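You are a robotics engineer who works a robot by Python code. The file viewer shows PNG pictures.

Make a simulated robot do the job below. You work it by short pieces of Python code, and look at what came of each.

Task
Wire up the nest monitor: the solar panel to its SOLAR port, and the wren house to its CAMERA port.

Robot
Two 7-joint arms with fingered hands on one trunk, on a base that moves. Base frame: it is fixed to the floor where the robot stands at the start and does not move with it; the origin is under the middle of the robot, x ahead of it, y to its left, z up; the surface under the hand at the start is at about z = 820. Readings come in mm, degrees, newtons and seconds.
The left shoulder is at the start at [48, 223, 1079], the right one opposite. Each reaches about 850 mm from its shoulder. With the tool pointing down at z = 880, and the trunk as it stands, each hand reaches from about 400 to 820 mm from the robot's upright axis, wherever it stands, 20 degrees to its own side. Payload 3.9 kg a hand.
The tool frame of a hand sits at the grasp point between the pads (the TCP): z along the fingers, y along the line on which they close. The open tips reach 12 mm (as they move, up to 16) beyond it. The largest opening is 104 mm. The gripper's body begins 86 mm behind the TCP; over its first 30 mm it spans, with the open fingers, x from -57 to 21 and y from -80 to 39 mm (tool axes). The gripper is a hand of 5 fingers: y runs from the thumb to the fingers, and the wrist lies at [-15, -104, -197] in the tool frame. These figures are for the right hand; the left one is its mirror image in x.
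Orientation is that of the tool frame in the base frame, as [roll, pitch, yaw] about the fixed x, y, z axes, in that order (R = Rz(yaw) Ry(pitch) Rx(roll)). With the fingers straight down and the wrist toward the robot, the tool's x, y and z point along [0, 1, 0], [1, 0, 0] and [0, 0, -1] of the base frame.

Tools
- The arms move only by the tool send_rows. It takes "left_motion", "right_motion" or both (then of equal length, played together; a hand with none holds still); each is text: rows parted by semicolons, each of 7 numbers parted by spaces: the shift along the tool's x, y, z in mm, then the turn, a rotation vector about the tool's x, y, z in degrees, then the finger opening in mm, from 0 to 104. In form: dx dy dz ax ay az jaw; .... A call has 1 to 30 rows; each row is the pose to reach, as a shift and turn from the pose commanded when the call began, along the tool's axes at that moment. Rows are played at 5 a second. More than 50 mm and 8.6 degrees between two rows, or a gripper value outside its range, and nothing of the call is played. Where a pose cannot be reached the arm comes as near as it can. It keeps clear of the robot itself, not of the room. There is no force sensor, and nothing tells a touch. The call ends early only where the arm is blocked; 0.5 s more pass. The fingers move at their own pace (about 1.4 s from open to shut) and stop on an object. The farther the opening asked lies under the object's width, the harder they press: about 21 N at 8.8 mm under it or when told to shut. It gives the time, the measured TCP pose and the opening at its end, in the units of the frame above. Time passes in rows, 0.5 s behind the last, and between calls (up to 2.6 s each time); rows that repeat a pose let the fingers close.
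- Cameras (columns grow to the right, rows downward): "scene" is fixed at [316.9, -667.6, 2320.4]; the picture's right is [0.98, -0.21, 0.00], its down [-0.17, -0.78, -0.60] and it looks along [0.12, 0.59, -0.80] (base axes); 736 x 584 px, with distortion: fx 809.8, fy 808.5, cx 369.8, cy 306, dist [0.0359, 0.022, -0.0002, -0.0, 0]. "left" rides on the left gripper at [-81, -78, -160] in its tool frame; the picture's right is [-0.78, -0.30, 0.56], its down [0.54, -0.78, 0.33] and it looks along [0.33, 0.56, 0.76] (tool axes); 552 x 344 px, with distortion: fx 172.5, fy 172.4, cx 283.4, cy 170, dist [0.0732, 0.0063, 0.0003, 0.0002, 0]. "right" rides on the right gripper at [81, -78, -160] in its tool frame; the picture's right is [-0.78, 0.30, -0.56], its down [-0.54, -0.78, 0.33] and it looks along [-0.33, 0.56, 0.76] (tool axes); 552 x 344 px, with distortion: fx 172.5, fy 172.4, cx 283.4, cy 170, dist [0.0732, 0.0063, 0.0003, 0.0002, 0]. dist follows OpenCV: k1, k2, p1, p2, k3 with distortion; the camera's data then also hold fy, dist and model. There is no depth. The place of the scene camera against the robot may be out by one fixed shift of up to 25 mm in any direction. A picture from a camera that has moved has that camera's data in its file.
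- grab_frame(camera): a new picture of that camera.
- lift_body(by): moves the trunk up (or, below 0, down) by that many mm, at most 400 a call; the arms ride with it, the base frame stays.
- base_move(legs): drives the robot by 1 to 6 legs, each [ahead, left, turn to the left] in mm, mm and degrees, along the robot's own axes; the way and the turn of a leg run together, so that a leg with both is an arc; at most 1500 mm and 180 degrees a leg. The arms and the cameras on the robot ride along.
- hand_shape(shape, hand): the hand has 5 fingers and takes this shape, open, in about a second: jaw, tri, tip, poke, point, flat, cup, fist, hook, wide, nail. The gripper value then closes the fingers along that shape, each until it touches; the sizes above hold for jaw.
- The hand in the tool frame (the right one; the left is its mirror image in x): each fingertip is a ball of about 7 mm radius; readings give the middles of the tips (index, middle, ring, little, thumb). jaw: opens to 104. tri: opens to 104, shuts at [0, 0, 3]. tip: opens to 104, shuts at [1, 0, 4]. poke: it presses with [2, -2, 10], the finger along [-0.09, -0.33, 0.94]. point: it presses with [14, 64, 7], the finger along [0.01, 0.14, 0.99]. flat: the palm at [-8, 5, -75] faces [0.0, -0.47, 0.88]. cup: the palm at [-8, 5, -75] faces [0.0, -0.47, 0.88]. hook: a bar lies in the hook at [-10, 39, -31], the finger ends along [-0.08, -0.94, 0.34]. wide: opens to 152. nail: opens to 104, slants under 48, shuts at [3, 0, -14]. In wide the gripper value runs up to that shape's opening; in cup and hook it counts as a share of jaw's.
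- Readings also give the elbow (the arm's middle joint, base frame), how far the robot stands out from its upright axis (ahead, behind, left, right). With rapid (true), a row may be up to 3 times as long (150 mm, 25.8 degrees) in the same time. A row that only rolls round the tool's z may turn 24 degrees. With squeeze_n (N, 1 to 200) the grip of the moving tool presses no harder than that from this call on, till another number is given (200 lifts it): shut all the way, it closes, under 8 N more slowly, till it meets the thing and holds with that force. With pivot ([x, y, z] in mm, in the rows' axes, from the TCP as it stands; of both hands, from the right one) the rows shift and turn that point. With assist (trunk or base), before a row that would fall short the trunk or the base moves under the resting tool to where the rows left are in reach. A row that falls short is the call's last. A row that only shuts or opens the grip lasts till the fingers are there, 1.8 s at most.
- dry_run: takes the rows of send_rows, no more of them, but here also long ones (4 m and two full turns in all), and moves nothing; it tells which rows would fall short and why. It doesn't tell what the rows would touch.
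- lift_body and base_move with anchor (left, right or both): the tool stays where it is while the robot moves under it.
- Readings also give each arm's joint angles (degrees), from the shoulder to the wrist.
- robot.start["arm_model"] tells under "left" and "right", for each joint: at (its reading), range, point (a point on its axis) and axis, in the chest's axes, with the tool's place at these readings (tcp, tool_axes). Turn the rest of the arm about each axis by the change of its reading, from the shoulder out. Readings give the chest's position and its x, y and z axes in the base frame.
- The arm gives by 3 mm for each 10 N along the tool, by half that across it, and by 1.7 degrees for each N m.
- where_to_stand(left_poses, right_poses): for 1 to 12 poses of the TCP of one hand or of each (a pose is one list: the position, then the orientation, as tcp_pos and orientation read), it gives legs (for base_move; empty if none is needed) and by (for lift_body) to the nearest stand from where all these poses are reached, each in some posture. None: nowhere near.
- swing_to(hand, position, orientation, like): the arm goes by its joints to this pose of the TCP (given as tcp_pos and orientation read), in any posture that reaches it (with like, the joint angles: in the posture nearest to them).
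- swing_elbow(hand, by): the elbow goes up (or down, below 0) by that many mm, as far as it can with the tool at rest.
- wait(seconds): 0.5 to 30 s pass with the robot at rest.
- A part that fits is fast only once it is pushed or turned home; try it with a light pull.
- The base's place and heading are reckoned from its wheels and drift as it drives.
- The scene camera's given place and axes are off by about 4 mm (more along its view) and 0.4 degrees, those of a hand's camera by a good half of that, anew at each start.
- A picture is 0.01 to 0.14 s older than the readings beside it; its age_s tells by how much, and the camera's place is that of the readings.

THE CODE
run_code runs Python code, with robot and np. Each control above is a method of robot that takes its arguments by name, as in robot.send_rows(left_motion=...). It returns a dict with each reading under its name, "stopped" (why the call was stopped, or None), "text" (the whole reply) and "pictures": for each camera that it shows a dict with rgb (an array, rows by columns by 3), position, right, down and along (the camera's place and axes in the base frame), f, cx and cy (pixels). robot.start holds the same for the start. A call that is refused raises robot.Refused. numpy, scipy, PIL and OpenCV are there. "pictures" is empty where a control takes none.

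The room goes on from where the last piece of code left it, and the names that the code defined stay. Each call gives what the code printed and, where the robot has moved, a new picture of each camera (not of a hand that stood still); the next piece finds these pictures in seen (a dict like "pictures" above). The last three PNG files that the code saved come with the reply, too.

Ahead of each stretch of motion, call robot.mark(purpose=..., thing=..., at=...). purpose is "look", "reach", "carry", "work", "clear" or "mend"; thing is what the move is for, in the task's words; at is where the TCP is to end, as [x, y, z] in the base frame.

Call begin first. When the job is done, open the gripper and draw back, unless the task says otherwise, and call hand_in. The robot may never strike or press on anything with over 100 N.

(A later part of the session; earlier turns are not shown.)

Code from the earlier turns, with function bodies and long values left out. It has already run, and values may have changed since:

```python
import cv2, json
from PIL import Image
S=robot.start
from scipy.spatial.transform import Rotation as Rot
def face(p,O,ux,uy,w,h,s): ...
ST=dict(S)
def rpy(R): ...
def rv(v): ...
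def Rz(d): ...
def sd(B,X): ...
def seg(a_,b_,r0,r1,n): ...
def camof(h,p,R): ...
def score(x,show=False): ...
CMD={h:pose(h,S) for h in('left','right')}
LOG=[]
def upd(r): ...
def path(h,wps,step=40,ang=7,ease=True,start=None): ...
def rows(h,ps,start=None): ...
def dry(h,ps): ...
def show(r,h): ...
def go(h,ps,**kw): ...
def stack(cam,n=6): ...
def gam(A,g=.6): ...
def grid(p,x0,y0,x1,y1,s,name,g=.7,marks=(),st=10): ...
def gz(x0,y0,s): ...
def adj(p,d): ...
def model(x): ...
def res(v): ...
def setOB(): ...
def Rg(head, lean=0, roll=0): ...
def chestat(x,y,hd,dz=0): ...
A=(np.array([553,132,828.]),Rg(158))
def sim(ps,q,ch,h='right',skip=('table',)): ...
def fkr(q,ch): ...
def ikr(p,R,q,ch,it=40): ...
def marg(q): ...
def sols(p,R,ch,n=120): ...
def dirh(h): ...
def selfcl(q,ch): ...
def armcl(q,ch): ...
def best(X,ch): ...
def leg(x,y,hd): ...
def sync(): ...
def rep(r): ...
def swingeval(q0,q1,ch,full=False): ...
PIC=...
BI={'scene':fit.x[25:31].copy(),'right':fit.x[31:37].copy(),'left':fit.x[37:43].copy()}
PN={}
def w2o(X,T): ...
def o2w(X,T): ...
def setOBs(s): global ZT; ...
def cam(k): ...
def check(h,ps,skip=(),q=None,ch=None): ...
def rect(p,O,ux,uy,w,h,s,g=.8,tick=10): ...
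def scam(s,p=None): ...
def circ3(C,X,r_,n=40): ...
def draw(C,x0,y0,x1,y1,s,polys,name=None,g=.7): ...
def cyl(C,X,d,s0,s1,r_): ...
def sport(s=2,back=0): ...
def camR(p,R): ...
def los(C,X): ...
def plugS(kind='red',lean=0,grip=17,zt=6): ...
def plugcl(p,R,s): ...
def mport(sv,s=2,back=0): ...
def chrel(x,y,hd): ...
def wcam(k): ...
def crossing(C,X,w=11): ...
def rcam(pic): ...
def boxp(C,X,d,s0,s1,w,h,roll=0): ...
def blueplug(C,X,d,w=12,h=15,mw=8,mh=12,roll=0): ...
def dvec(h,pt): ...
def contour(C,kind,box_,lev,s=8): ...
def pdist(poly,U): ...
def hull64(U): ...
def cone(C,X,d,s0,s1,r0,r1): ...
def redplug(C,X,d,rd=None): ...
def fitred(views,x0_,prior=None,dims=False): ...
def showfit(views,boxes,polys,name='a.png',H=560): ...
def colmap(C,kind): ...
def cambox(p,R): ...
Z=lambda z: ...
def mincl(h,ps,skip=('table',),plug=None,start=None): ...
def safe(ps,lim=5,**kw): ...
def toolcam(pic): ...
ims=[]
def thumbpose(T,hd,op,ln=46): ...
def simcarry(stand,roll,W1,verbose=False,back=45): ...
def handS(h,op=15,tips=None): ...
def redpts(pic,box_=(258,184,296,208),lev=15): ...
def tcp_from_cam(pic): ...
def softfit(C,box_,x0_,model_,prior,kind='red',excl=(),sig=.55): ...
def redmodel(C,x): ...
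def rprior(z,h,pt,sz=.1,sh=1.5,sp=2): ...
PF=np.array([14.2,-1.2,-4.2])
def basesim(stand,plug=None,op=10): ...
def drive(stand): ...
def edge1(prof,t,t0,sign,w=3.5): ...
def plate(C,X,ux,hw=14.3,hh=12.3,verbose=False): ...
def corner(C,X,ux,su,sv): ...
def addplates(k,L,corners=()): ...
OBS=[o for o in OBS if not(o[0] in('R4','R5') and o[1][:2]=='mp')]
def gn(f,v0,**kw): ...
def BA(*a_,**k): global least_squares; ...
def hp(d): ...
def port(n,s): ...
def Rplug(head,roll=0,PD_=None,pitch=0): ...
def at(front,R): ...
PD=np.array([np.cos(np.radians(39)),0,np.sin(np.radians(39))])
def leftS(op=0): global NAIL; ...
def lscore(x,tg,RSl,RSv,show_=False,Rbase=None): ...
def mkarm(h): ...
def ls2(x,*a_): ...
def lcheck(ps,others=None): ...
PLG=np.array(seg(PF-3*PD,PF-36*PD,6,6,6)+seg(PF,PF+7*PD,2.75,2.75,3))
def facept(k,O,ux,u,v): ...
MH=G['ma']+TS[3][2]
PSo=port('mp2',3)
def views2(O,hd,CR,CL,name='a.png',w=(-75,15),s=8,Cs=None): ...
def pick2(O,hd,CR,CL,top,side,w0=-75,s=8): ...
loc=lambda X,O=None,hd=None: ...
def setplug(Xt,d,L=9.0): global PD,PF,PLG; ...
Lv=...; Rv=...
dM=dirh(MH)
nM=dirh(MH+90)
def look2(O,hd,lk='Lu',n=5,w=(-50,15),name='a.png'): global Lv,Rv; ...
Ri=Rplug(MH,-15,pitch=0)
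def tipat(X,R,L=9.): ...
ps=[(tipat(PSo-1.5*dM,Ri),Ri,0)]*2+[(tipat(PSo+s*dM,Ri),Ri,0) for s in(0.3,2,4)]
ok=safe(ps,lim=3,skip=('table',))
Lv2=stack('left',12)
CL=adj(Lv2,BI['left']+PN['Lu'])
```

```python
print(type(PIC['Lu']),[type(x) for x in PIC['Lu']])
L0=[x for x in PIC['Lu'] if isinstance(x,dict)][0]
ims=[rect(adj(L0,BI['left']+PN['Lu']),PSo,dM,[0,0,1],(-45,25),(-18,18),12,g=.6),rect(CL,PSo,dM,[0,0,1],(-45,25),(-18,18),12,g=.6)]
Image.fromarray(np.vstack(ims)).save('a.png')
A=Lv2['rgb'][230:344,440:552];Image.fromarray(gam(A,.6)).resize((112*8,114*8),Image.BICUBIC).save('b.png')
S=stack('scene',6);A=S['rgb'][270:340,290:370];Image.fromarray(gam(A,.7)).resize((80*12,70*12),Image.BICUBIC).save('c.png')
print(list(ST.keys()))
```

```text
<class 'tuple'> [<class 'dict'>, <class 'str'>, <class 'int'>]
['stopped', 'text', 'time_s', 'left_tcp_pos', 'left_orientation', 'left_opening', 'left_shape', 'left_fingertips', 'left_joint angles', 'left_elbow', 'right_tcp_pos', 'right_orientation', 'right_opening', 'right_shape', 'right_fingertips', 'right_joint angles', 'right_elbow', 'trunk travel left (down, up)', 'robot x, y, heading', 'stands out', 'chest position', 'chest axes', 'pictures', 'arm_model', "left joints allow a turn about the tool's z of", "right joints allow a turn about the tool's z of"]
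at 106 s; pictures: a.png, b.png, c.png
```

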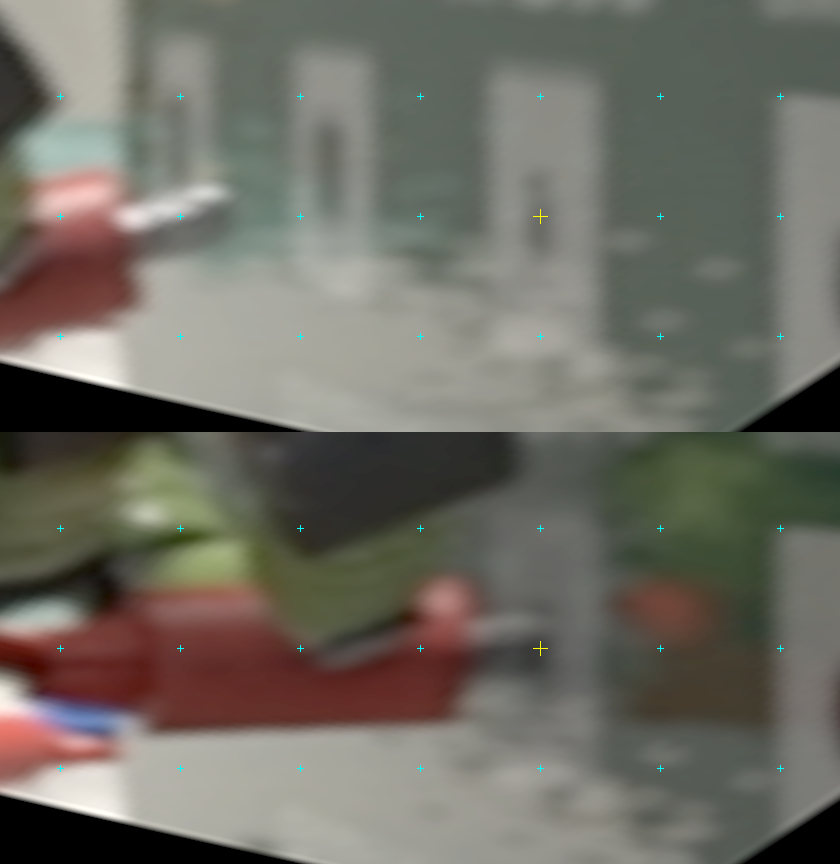

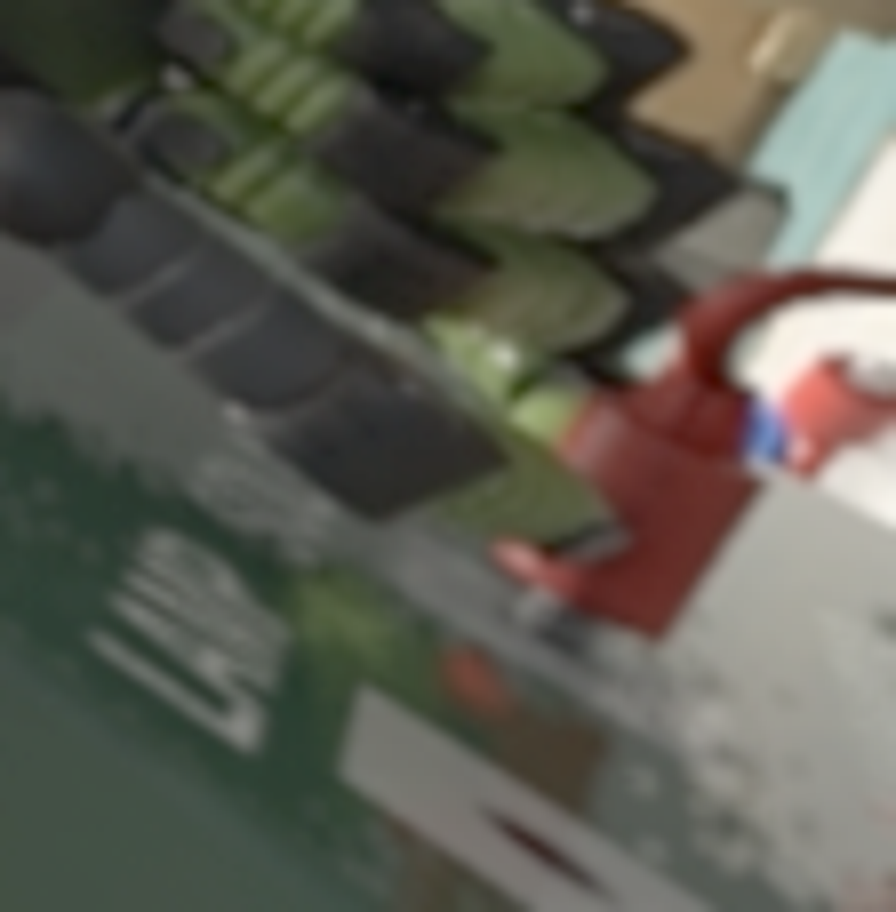

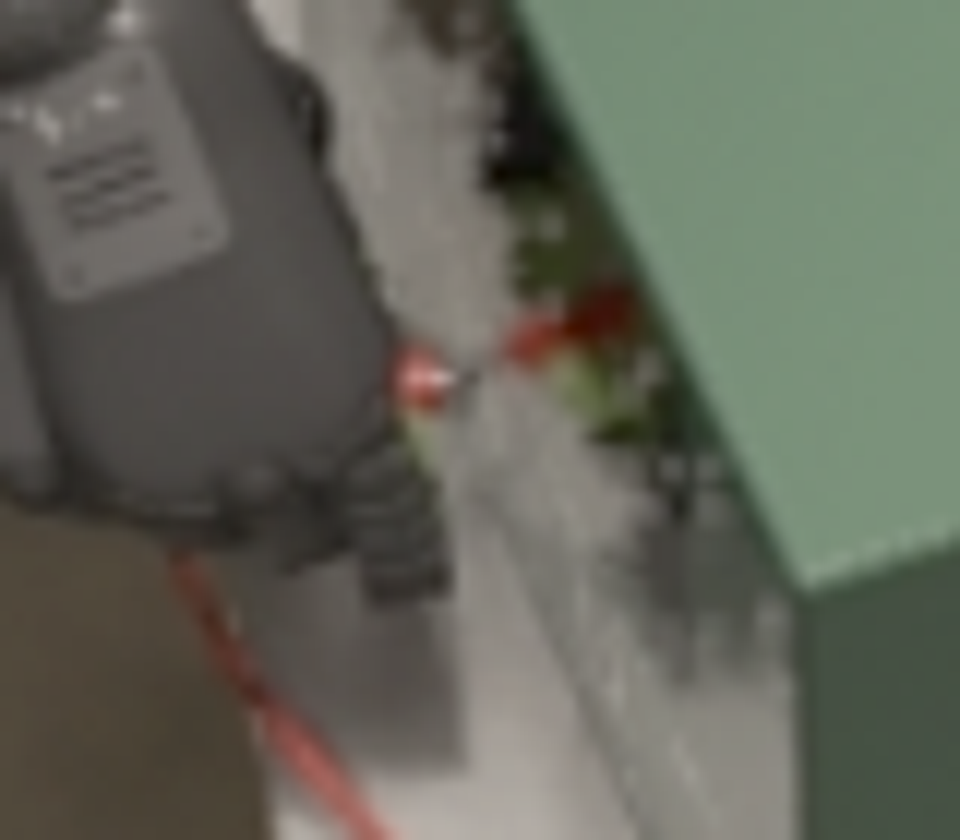

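```python
for i,r in list(enumerate(LOG))[-30:]:
    pc=r.get('pictures',{})
    if 'right' in pc:
        p=pc['right'];tp,tR=tcp_from_cam(p)
        print(i,r.get('time_s'),(Rz(-MH)@(p['position']-PSo)).round(1),(Rz(-MH)@(tp-PSo)).round(1))
print([(k,v[1],v[2],v[0]['position'].round()) for k,v in PIC.items()])
```

```text
[('S', 'scene', 0, array([ 317., -668., 2320.])), ('R', 'right', 0, array([ 355.,   35., 1425.])), ('L0', 'left', 0, array([ 323.,  286., 1390.])), ('L1', 'left', 0, array([211., 448., 893.])), ('R2', 'right', 1, array([ 410.,  600., 1594.])), ('R3', 'right', 2, array([ 436.,  298., 1270.])), ('R4', 'right', 2, array([ 442.,   79., 1039.])), ('R5', 'right', 2, array([444.,  77., 992.])), ('R8', 'right', 2, array([ 602.,  288., 1067.])), ('R9', 'right', 2, array([ 745.,  482., 1089.])), ('R10', 'right', 2, array([ 590.,  226., 1041.])), ('R7', 'right', 2, array([ 443.,   78., 1031.])), ('S3', 'scene', 0, array([ 317., -668., 2320.])), ('Rt', 'right', 3, array([ 365.,  210., 1048.])), ('Ru', 'right', 3, array([ 381.,  426., 1040.])), ('Lu', 'left', 3, array([305., 730., 885.]))]
at 106 s; pictures: none, as the robot has not moved
```

```python
def ispic(x): return isinstance(x,dict) and 'rgb' in x and 'position' in x
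for k,v in list(globals().items()):
    if ispic(v) and v['rgb'].shape[1]==552: print(k,(Rz(-MH)@(np.array(v['position'])-PSo)).round(1))
    elif isinstance(v,(list,tuple)) and len(v) and any(ispic(x) for x in v): print('L',k,[(Rz(-MH)@(np.array(x['position'])-PSo)).round(1) for x in v if ispic(x)][:5])
print([(o[0],o[1],np.round(o[2],1),o[3]) for o in OBS if o[1] in('mp1','mp2')])
print(BI,PN)
```

```text
rr [-172.1 -349.6  561.5]
ll [-162.7  -96.4  526.7]
cm [-191.6  114.1   59.1]
L1 [-247.5   81.9   29.6]
R1 [-172.1 -349.6  561.2]
L1a [-244.5   82.7   29.6]
R2 [-26.4 199.4 730.6]
R3 [ -49.8 -102.6  406.5]
R4 [ -79.6 -320.6  175.5]
R5 [ -77.3 -322.2  128.2]
R6 [ -78.9 -323.2  127.2]
R7 [ -78.5 -321.6  167.2]
R8 [ 112.  -139.6  203.8]
R9 [285.4  27.9 225.1]
R10 [  90.9 -199.4  177.7]
Ra [  87.9 -202.   150.9]
Rb [  90.5 -204.1  160.8]
C0 [  88.  -201.7  176.4]
pic [ -78.5 -321.6  167.2]
Rc1 [  94.6 -190.4  146.8]
Rc2 [  96.9 -189.5  146.5]
Rd [  99.  -193.3  138.8]
Re [  82.  -220.5  178.4]
Rf [  88.1 -220.   180.9]
Rg1 [ 100.1 -194.5  145.2]
Rg2 [  85.7 -202.1  142.5]
Rg3 [  77.6 -208.7  143.7]
Rg4 [  74.3 -206.5  144.8]
Rg5 [  80.6 -213.1  143.9]
Rh [  66.1 -190.8  140.4]
Rj [  65.1 -203.1  174.6]
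Rk [  42.5 -235.4  202.2]
Rl [  42.5 -235.3  202.2]
Rn [  44.7 -206.8  165. ]
Ro [  47.9 -205.3  129.6]
Rp [  53.8 -208.8  130.5]
Rq [  52.7 -208.5  130.5]
Rr [  54.  -208.9  154.9]
Rs [  53.9 -209.   154.7]
Rt [-133.9 -178.5  184.3]
Ru [-83.2  32.3 177. ]
Lu [-108.3  344.    21.4]
CR [-86.9  34.  176.5]
CL [-106.1  342.3   22.4]
Rv [ 12.1  28.9 183.3]
Lv [-108.2  344.    21.3]
Lv1 [-108.2  344.    21.3]
Lv2 [-108.2  344.    21.3]
L0 [-108.3  344.    21.4]
[('L1', 'mp1', array([440.8, 165.8]), 0.25), ('L1', 'mp2', array([391.4, 200.3]), 0.25), ('Rt', 'mp1', array([ 96. , 236.7]), 0.25), ('Ru', 'mp1', array([257.4, 134.1]), 0.25), ('Ru', 'mp2', array([237.3, 185.3]), 0.25), ('Lu', 'mp2', array([508.3, 309.7]), 0.35), ('Lu', 'mp1', array([508.8, 292.3]), 0.35)]
{'scene': array([13.52,  1.1 ,  4.3 ,  0.14, -0.08, -0.08]), 'right': array([ 2.78,  2.54, -1.07, -0.03, -0.09,  0.35]), 'left': array([ 0.12,  1.84,  2.23,  0.12, -0.04,  0.21])} {'R': array([ 0.13,  0.08, -0.09, -0.01, -0.03,  0.02]), 'L0': array([ 0.11,  0.12,  0.04,  0.03, -0.02, -0.02]), 'L1': array([-0.05,  0.05,  0.17,  0.01,  0.03,  0.04]), 'R2': array([-0.05,  0.01,  0.06, -0.01,  0.03, -0.01]), 'R3': array([ 0.12,  0.01, -0.17,  0.02, -0.03,  0.05]), 'R4': array([ 0.13,  0.02,  0.12,  0.03,  0.  , -0.  ]), 'R5': array([-0.23, -0.21,  0.21, -0.01,  0.08,  0.03]), 'R8': array([-0.48,  0.38,  0.21,  0.03,  0.02,  0.03]), 'R9': array([ 0.2 ,  0.04, -0.38, -0.01, -0.02, -0.02]), 'R10': array([ 0.14, -0.2 , -0.19, -0.04, -0.03,  0.02]), 'R7': array([ 0.15,  0.4 ,  0.08,  0.03, -0.03, -0.09]), 'Rt': array([-0.26, -0.21, -0.14, -0.02,  0.03, -0.01]), 'Ru': array([ 0.32, -0.06,  0.14, -0.02, -0.03,  0.02]), 'Lu': array([-0.05, -0.  , -0.02, -0.03, -0.01,  0.02])}
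at 106 s; pictures: none, as the robot has not moved
```

```python
S=stack('scene',12);CS=scam(3,S)
im=rect(CS,PSo,dM,nM,(-40,60),(-30,30),10,g=.7);Image.fromarray(im).save('a.png')
```

```text
at 106 s; pictures: a.png
```

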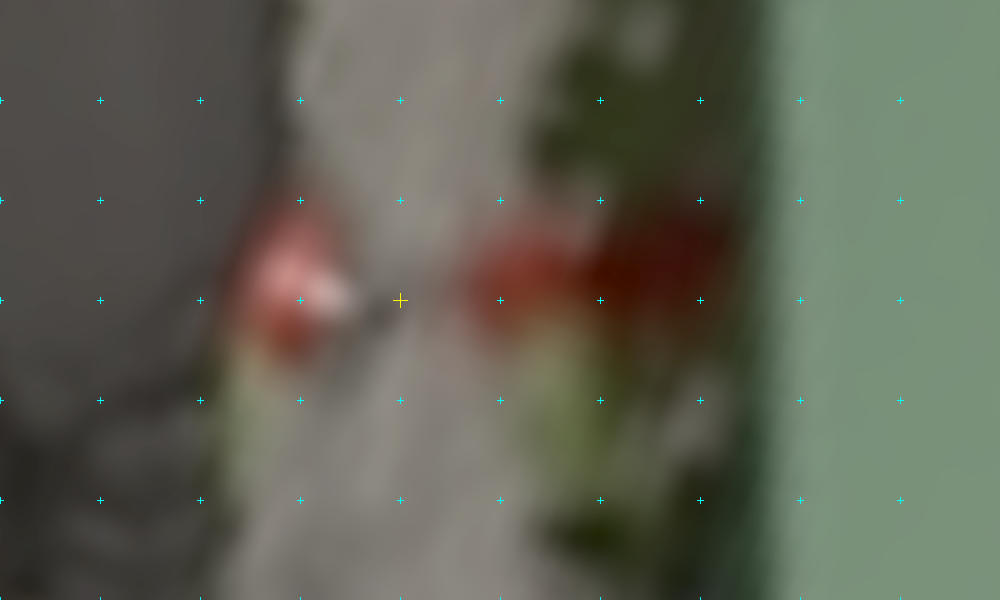

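```python
Rb_=Rplug(MH,-15,pitch=3.2)
ps=[(tipat(PSo+0.5*dM,Ri),Ri,0),(tipat(PSo-2*dM,Rplug(MH,-15,pitch=1.6)),Rplug(MH,-15,pitch=1.6),0),(tipat(PSo-2.5*dM,Rb_),Rb_,0)]
if safe(ps,lim=3):
    robot.mark(purpose='mend',thing='red plug, pin stood at the rim of the SOLAR port',at=[float(v) for v in ps[-1][0]])
    r=go('right',ps)
    look2(PSo,MH,w=(-45,15),n=8)
    Rv3,Lv3=Rv,Lv
    print((Rz(-MH)@(rcam(Rv)['position']-PSo)))
```

```text
clearances {'mon': (17, 0), 'ik': (0, 0)} end q [  29.   32.  -52.  111.   14. -109.  146.]
t 107.2 stopped: None tcp [443.2, 404.9, 855.0] [-163.6, -19.8, -0.4] open 7.3 q [29.0, 32.2, -51.7, 111.4, 14.5, -109.1, 146.1] elbow [192.7, 198.2, 1008.1]
  meas-cmd [ 0.48 -0.57 -0.03] [ 0.2   0.12 -0.2 ]
cam-cmd in port frame [ 0.04 -1.03 -0.92]
[ -7.18  28.84 183.37]
at 109 s; pictures: scene, right, a.png
```

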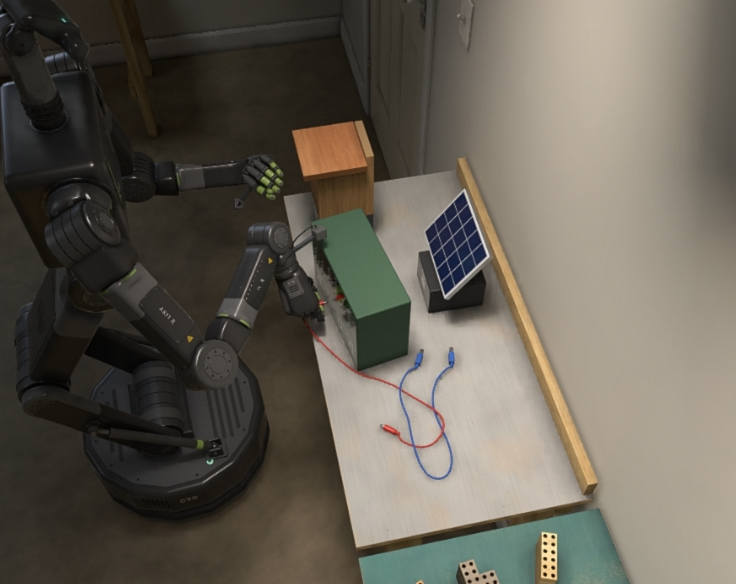

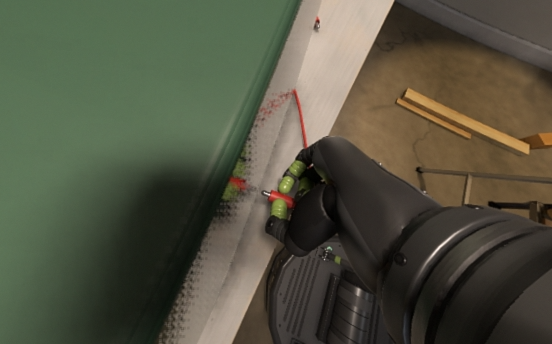

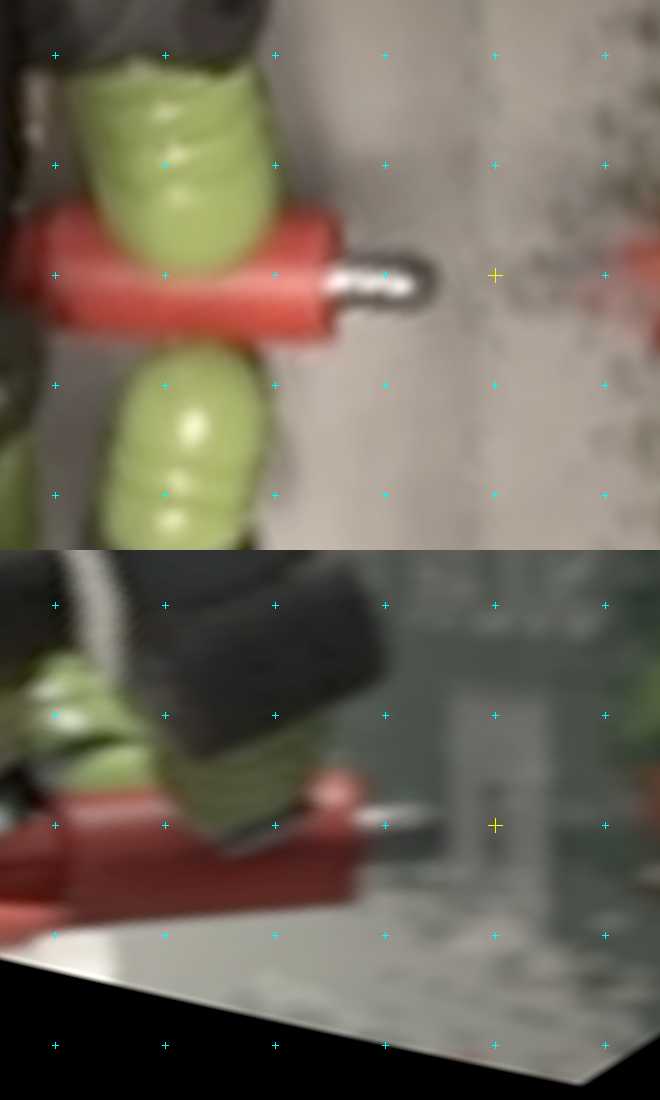

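```python
Rv4=stack('right',30);CR4=rcam(Rv4)
A=face(CR4,PSo,dM,nM,(-12,14),(-100,85),5).astype(float)
g=A.mean(2);lo,hi=np.percentile(g,8),np.percentile(g,98)
B=np.clip((A-lo)/(hi-lo),0,1)*255
B=cv2.resize(B.astype(np.uint8),None,fx=3,fy=1,interpolation=cv2.INTER_CUBIC)
for s in(-68-14.3,-68+14.3,-14.3,14.3,68-14.3,68+14.3): cv2.line(B,(0,int((85-s)*5)),(30,int((85-s)*5)),(0,255,255),1)
Image.fromarray(B).save('a.png')
CU=adj(PIC['Ru'][0],BI['right']+PN['Ru'])
ims=[rect(CU,PSo,-nM,[0,0,1],(-25,25),(-20,20),14,g=.8),rect(CU,PSo-68*nM,-nM,[0,0,1],(-25,25),(-20,20),14,g=.8)]
Image.fromarray(np.vstack(ims)).save('b.png')
```

```text
at 109 s; pictures: a.png, b.png
```

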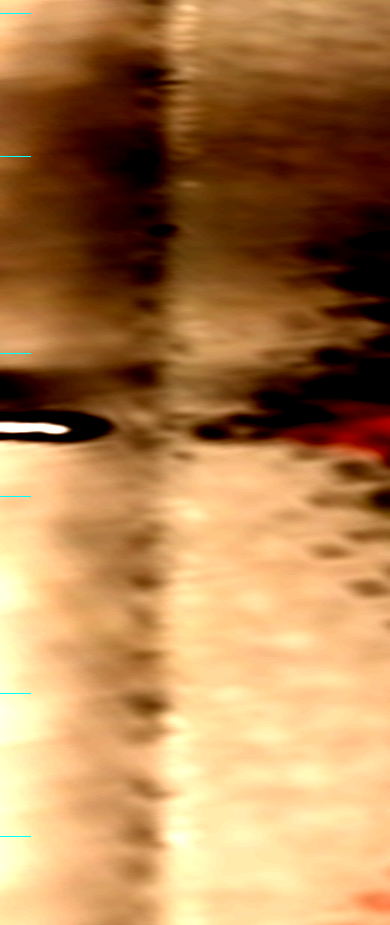

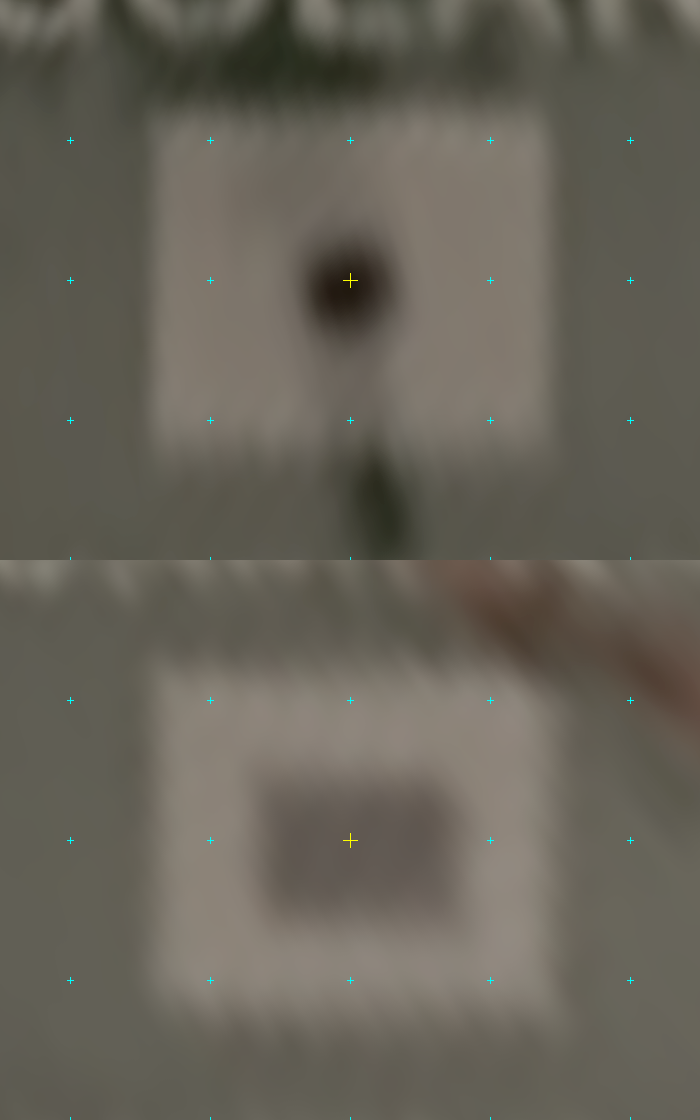

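```python
def setplug_m(Xt,d,pic,L=9.0):
    # plug pose relative to the measured (camera-derived) hand pose
    global PF,PD,PLG
    p,R=tcp_from_cam(pic);PF=R.T@(Xt-d*L-p);PD=R.T@d;PLG=np.array(seg(PF-3*PD,PF-36*PD,6,6,6)+seg(PF,PF+(L-2.5)*PD,2.75,2.75,3));print('PF',PF,'PD lean',np.degrees(np.arctan2(PD[2],PD[0])).round(1),'yaw',np.degrees(np.arcsin(PD[1])).round(1))
print(Rz(-MH)@(tcp_from_cam(Rv4)[0]-CMD['right'][0]),Rot.from_matrix(tcp_from_cam(Rv4)[1]@CMD['right'][1].T).as_rotvec(degrees=True))
setplug_m(PSo-5.3*dM-.65*nM+Z(-.7),dvec(MH-2,4.3),Rv4)
R1_=Rplug(MH,-15,pitch=3.5)
ps=[(tipat(PSo-3.5*dM+Z(.3),R1_),R1_,0)]+[(tipat(PSo-2*dM+Z(.3),R1_),R1_,0)]*3
if safe(ps,lim=3):
    robot.mark(purpose='mend',thing='red plug, firmer grip before the SOLAR port',at=[float(v) for v in ps[-1][0]])
    r=go('right',ps,squeeze_n=14)
    look2(PSo,MH,w=(-45,15),n=8)
    print((Rz(-MH)@(rcam(Rv)['position']-PSo)),ST['right_fingertips'])
```

```text
[ 0.03 -1.01 -0.92] [ 0.29  0.26 -0.07]
PF [13.34 -1.83 -3.37] PD lean 16.8 yaw -3.1
clearances {'mon': (20, 1), 'ik': (0, 0)} end q [  30.   32.  -52.  111.   15. -108.  144.]
t 109.7 stopped: None tcp [448.0, 405.0, 854.9] [-164.1, -18.8, 1.9] open 7.1 q [30.5, 32.8, -52.6, 110.6, 16.2, -108.4, 144.5] elbow [199.7, 197.9, 1012.4]
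  meas-cmd [ 1.96  0.11 -0.49] [-0.13  0.1   0.03]
cam-cmd in port frame [ 0.91  0.14 -0.67]
[ -1.39  30.91 183.51] [[4.0, 10.8, -12.7], [-9.1, -1.8, -57.7], [-24.6, -4.9, -66.0], [-36.8, -5.1, -70.4], [4.6, -10.9, -14.8]]
at 111 s; pictures: scene, right, a.png
```

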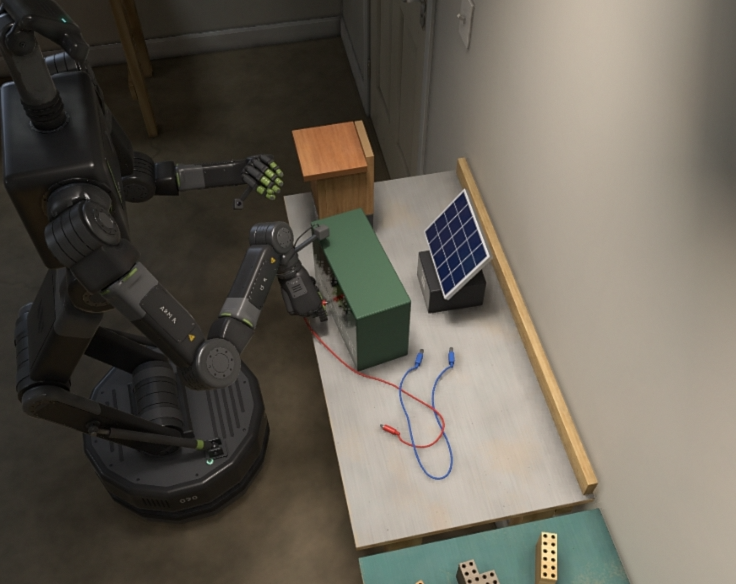

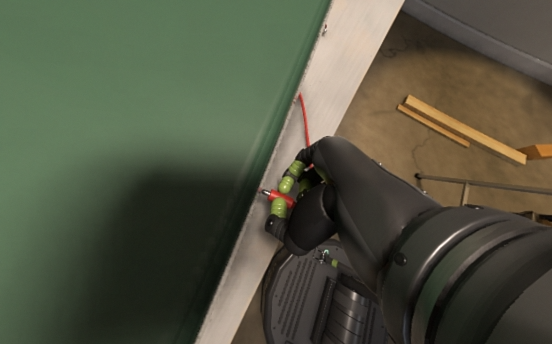

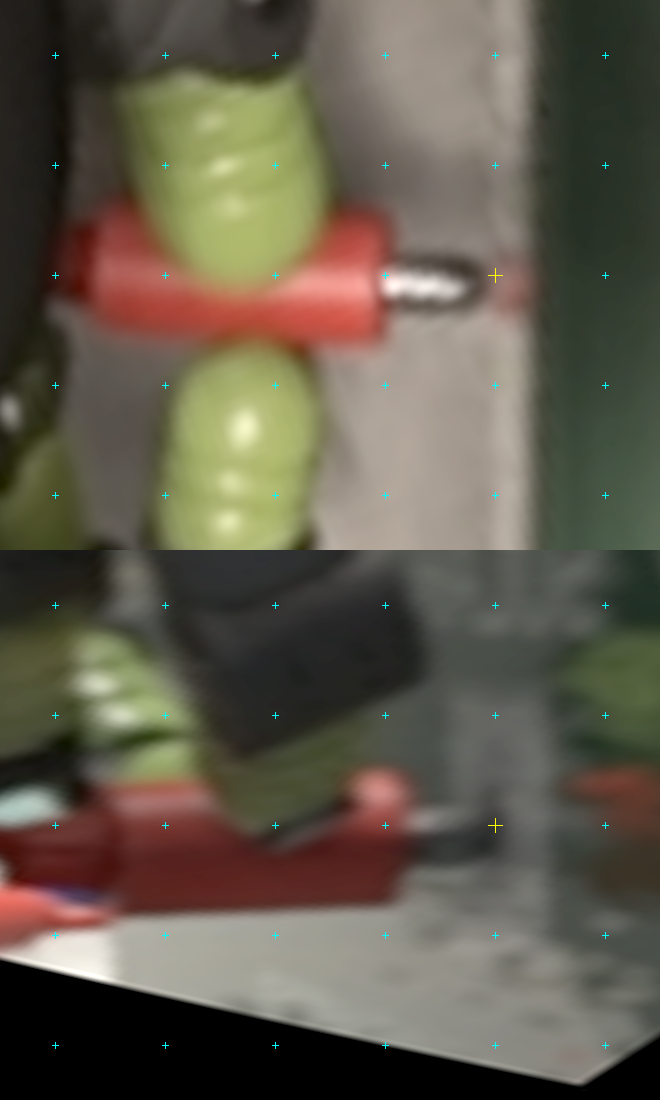

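```python
setplug(PSo-1.0*dM-.9*nM+Z(-1.0),dvec(MH-2.6,2.2))
R1_=Rplug(MH-.8,-15,pitch=2.2)
ps=[(tipat(PSo-1.2*dM+Z(.3),R1_),R1_,0)]
if safe(ps,lim=3):
    robot.mark(purpose='work',thing='red plug into the SOLAR port of the monitor',at=[float(v) for v in tipat(PSo+9*dM,R1_)])
    r=go('right',ps)
    look2(PSo,MH,w=(-45,15),n=8)
    print((Rz(-MH)@(rcam(Rv)['position']-PSo)),ST['right_fingertips'])
```

```text
PF [13.98 -1.1  -2.14] PD lean 17.4 yaw -0.2
clearances {'mon': (19, 0), 'ik': (0, 0)} end q [  30.   33.  -53.  111.   16. -108.  143.]
t 111.3 stopped: None tcp [445.7, 405.6, 855.9] [-164.0, -18.8, 3.7] open 7.1 q [30.4, 33.5, -52.8, 111.3, 16.5, -107.6, 143.2] elbow [199.9, 191.7, 1012.6]
  meas-cmd [-0.07  0.54 -0.79] [0.11 0.12 0.07]
cam-cmd in port frame [ 0.95 -1.31  0.34]
[ -2.37  30.14 185.81] [[4.0, 10.8, -12.7], [-8.6, -1.6, -58.7], [-25.1, -4.0, -65.5], [-36.8, -5.1, -70.4], [4.6, -10.9, -14.8]]
at 111 s; pictures: scene, a.png
```

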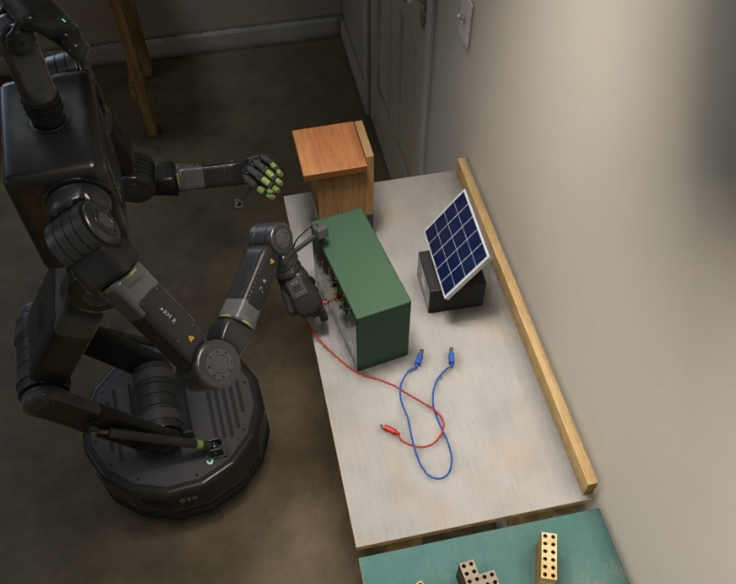

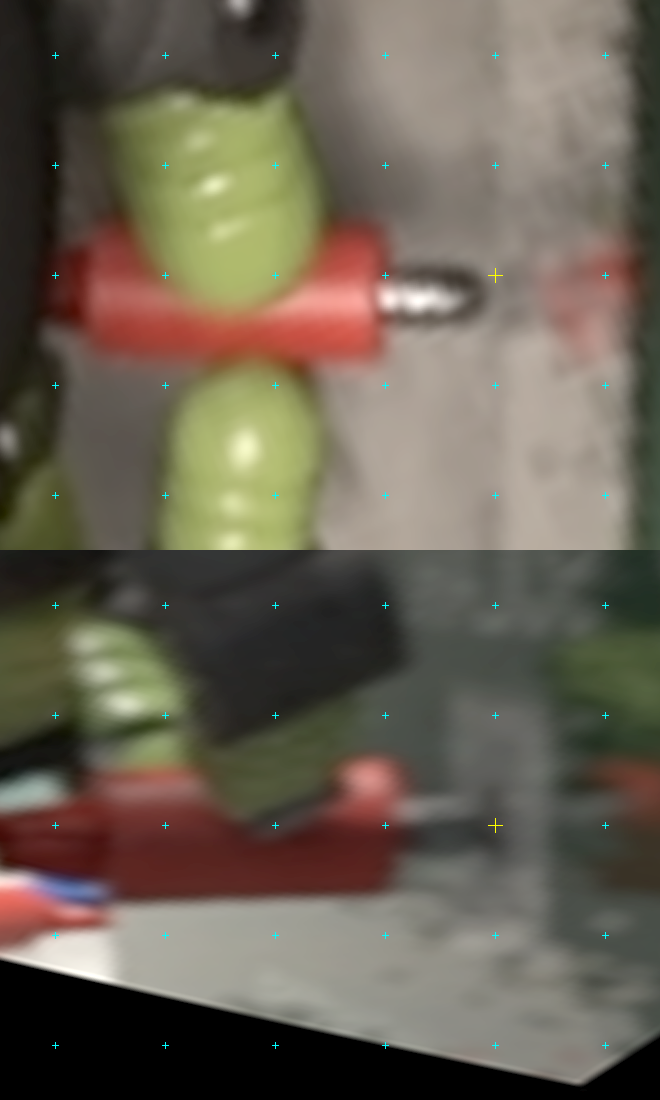

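```python
Rv5=stack('right',16)
for p in (PIC['Ru'][0],Rv4,Rv5): print({k:(np.array(p[k]).tolist()) for k in ('position','right','down','along')})
g=robot.grab_frame(camera='right');print(g['text'][:1500])
Image.fromarray(np.vstack([cv2.resize(gam(p['rgb'],.75),None,fx=2,fy=2,interpolation=cv2.INTER_CUBIC) for p in (PIC['Ru'][0],Rv5)])).save('a.png')
print([o[1] for o in OBS if o[0]=='Ru'],[o[1] for o in OBS if o[0]=='Rt'],[o[1] for o in OBS if o[0]=='Lu'])
```

```text
{'position': [380.9, 426.2, 1040.5], 'right': [-0.8967, -0.4229, -0.1304], 'down': [-0.3508, 0.8589, -0.3732], 'along': [0.2699, -0.2889, -0.9185]}
{'position': [460.1, 433.9, 1046.1], 'right': [-0.8845, -0.4372, 0.1626], 'down': [-0.4662, 0.8417, -0.2725], 'along': [-0.0178, -0.3169, -0.9483]}
{'position': [464.7, 436.2, 1048.5], 'right': [-0.8507, -0.4943, 0.1789], 'down': [-0.5257, 0.8058, -0.2727], 'along': [-0.0093, -0.3261, -0.9453]}
taken
['mp1', 'mp2', 'mp3', 'sc0', 'sc1'] ['mp0', 'mp1', 'sc0', 'mbnf'] ['mp3', 'mp2', 'mp1', 'sc1', 'sc0']
at 111 s; pictures: a.png
```

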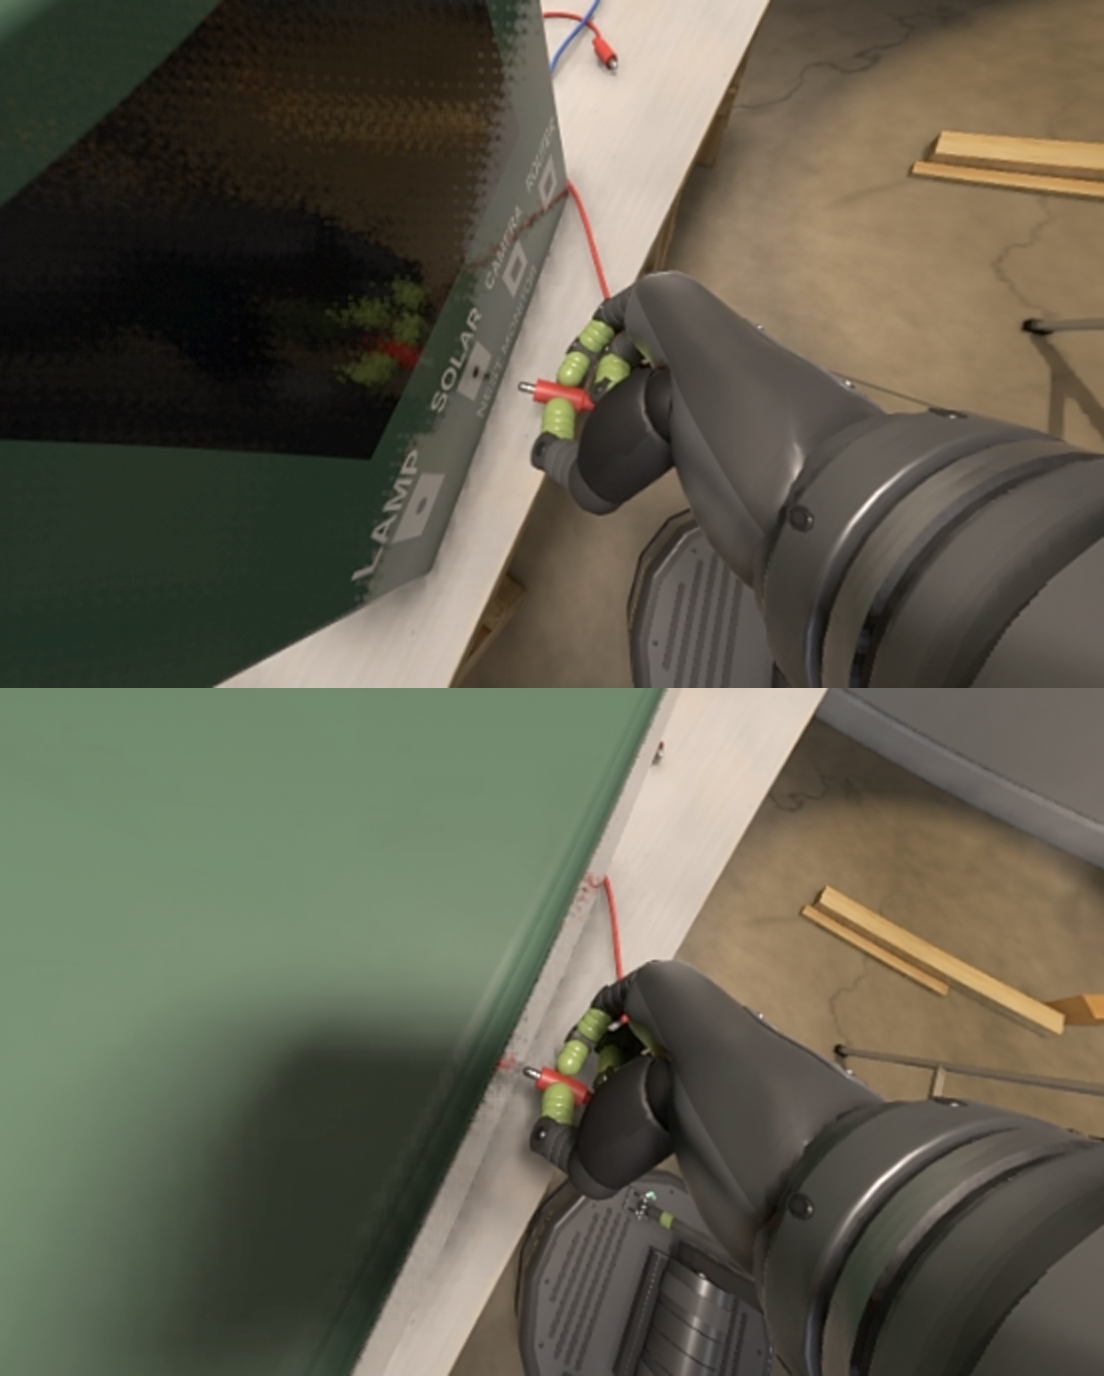

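```python
from scipy.ndimage import gaussian_filter as gf
def hpf(C,O=None,w=(-60,10),h=(-200,150),s=2.5,z=821):
    O=np.array([PSo[0],PSo[1],z]);A=face(C,O,dM,nM,w,h,s).astype(float).mean(2);L=np.log(A+5);return L-gf(L,8),A
Rv5=stack('right',40)
CU=adj(PIC['Ru'][0],BI['right']+PN['Ru']);C5=rcam(Rv5);C4=rcam(Rv4)
out=[]
for C in (CU,C4,C5):
    H,A=hpf(C);out.append(np.clip(128+gf(H,1.2)*4000,0,255))
Image.fromarray(np.hstack(out).astype(np.uint8)).resize((175*3*3//2,875*3//2)).save('a.png')
```

```text
at 111 s; pictures: a.png
```

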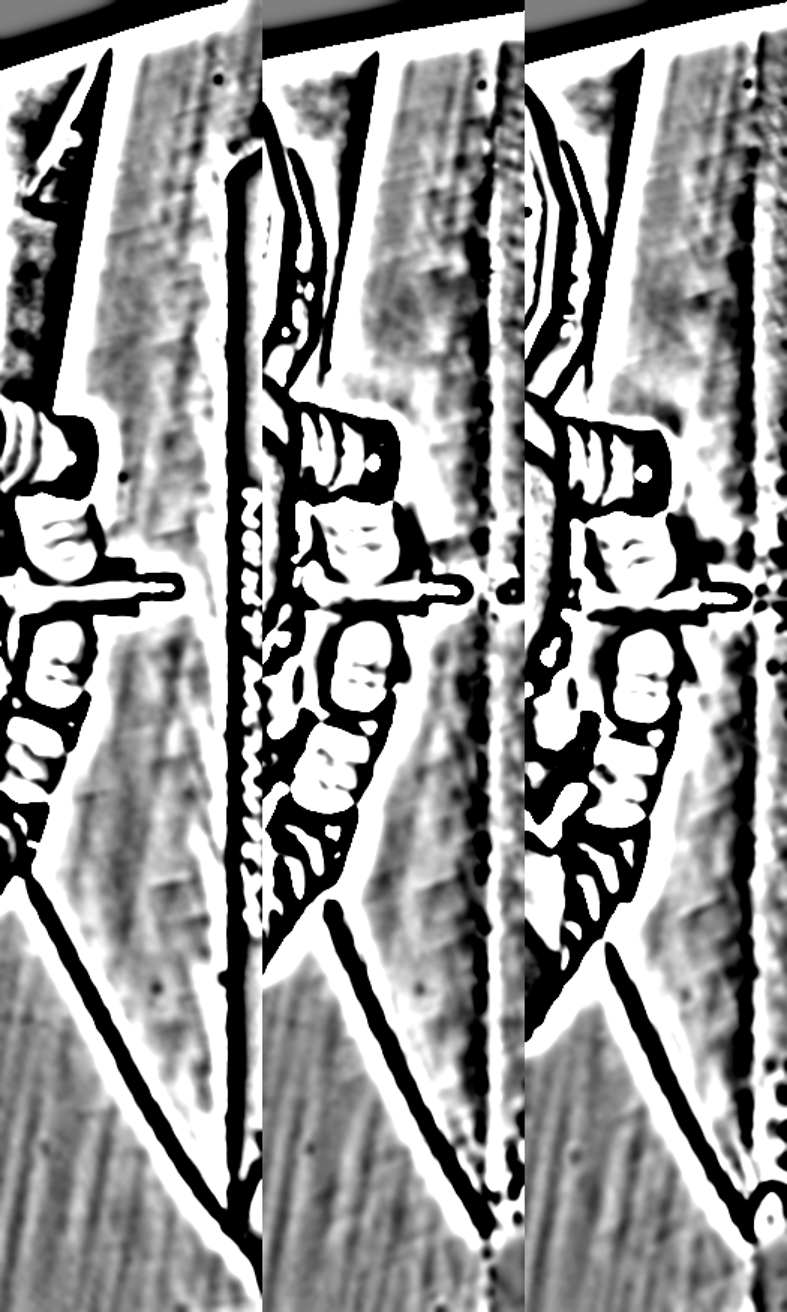

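```python
p0,R0=CMD['right'];off=.2*nM+Z(.1)
ps=[(p0+off+s*dM,R0,0) for s in(1.2,3,5)]
if safe(ps,lim=3):
    r=go('right',ps)
    def side(name='a.png',O=PSo,w=(-45,25),prev=None,lk='Lu',hd=None):
        global Lv
        Lv=stack('left',10);C=adj(Lv,BI['left']+PN[lk]);d_=dM if hd is None else dirh(hd)
        ims=[rect(C,O,d_,[0,0,1],w,(-18,18),12,g=.6)]
        if prev is not None: ims=[rect(adj(prev,BI['left']+PN[lk]),O,d_,[0,0,1],w,(-18,18),12,g=.6)]+ims
        Image.fromarray(np.vstack(ims)).save(name)
    Lprev=Lv;side(prev=Lprev)
    q_=robot.grab_frame(camera='right')['pictures']['right'];print(Rz(-MH)@(tcp_from_cam(q_)[0]-CMD['right'][0]),ST['right_fingertips'])
```

```text
clearances {'mon': (14, 2), 'ik': (0, 0)} end q [  31.   33.  -53.  110.   16. -107.  143.]
t 112.5 stopped: None tcp [450.0, 405.4, 856.1] [-164.0, -18.8, 3.7] open 6.9 q [30.9, 33.1, -52.7, 110.3, 16.6, -107.4, 142.7] elbow [199.2, 195.8, 1015.9]
  meas-cmd [-0.67 -0.68 -0.69] [0.11 0.12 0.07]
[-1.16 -0.47 -0.75] [[2.5, 10.0, -12.4], [-8.6, -1.6, -58.7], [-24.6, -5.2, -65.1], [-36.8, -5.1, -70.4], [3.6, -11.2, -15.8]]
at 113 s; pictures: scene, right, a.png
```

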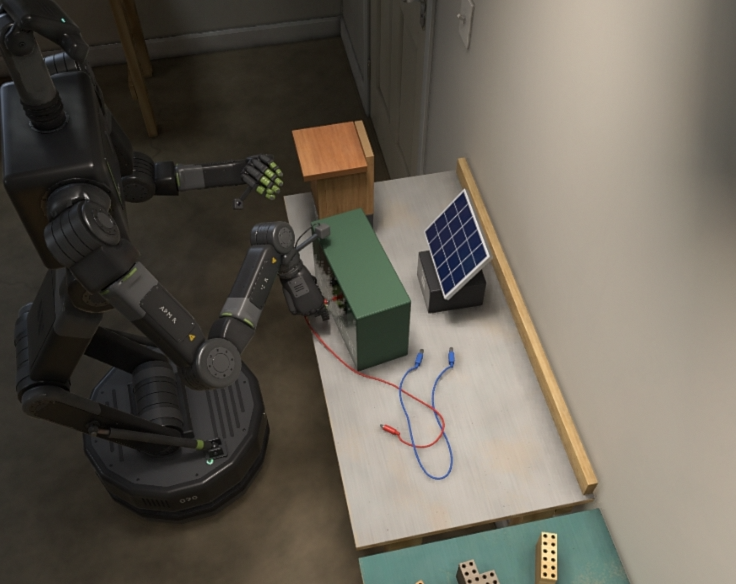

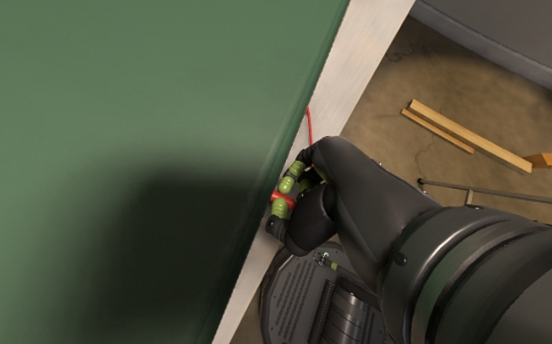

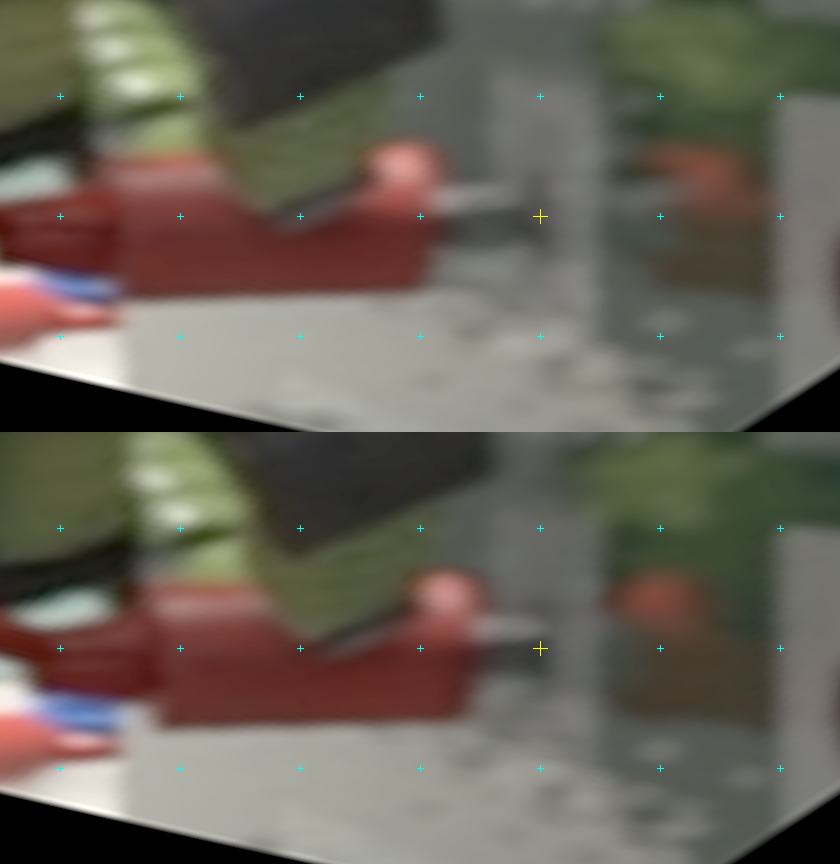

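```python
p0,R0=CMD['right']
ps=[(p0+s*dM,R0,0) for s in(2,4)]
if safe(ps,lim=3):
    r=go('right',ps)
    Lprev=Lv;side(prev=Lprev)
    q_=robot.grab_frame(camera='right')['pictures']['right'];print(Rz(-MH)@(tcp_from_cam(q_)[0]-CMD['right'][0]),ST['right_fingertips'])
```

```text
clearances {'mon': (10, 1), 'ik': (0, 0)} end q [  31.   33.  -53.  109.   16. -107.  142.]
t 113.2 stopped: None tcp [452.5, 406.7, 855.1] [-164.0, -18.8, 3.7] open 6.5 q [31.2, 32.9, -52.6, 109.9, 16.7, -107.3, 142.5] elbow [199.5, 196.1, 1015.6]
  meas-cmd [-2.12 -0.03 -1.69] [0.11 0.12 0.07]
[-2.35 -1.1   0.28] [[2.7, 11.0, -13.2], [-8.6, -1.6, -58.7], [-24.6, -5.2, -65.1], [-36.8, -5.1, -70.4], [2.1, -11.7, -15.1]]
at 113 s; pictures: scene, a.png
```

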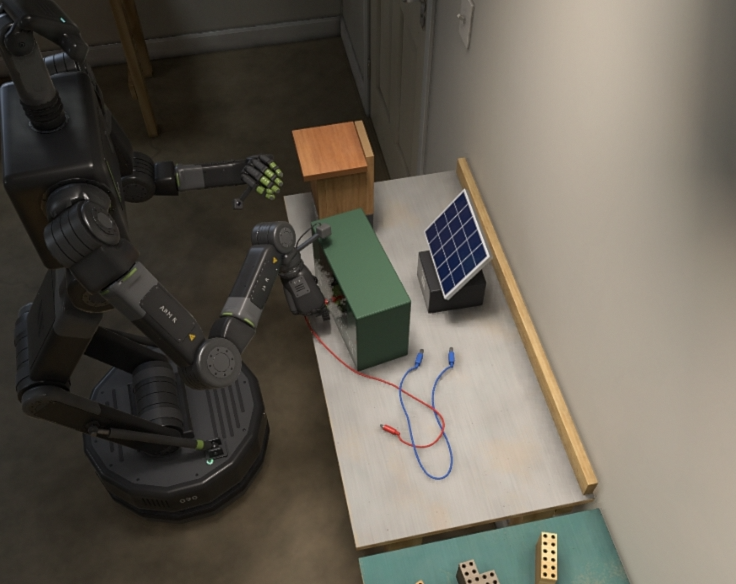

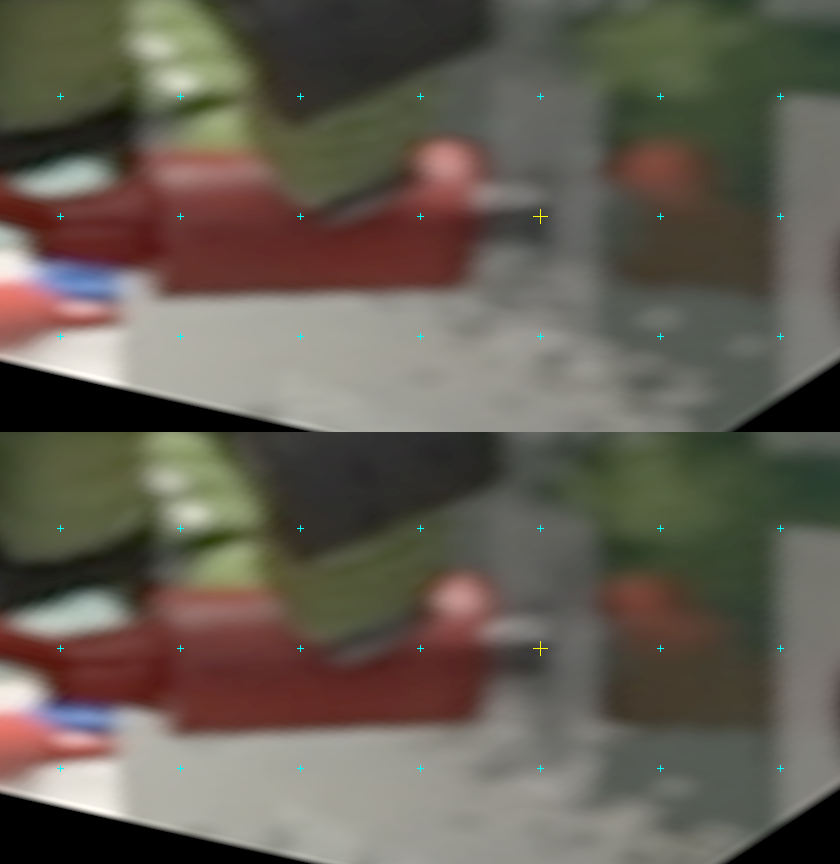

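```python
p0,R0=CMD['right']
ps=[(p0+s*dM+Z(.15*s),R0,0) for s in(1,2.5,4)]
if safe(ps,lim=3):
    r=go('right',ps,squeeze_n=21)
    Lprev=Lv;side(prev=Lprev)
    q_=robot.grab_frame(camera='right')['pictures']['right'];print(Rz(-MH)@(tcp_from_cam(q_)[0]-CMD['right'][0]),ST['right_fingertips'])
```

```text
clearances {'mon': (6, 2), 'ik': (0, 0)} end q [  32.   32.  -53.  109.   17. -107.  142.]
t 114.3 stopped: None tcp [453.6, 407.3, 857.1] [-164.1, -18.5, 3.7] open 6.1 q [31.5, 32.5, -52.5, 109.2, 16.8, -107.3, 142.1] elbow [203.0, 198.1, 1014.7]
  meas-cmd [-4.96 -0.08 -0.29] [-0.    0.42  0.04]
[-2.91 -0.27 -0.16] [[2.7, 11.0, -13.2], [-8.6, -1.6, -58.7], [-24.6, -5.2, -65.1], [-36.8, -5.1, -70.4], [2.2, -10.3, -15.2]]
at 115 s; pictures: scene, right, a.png
```

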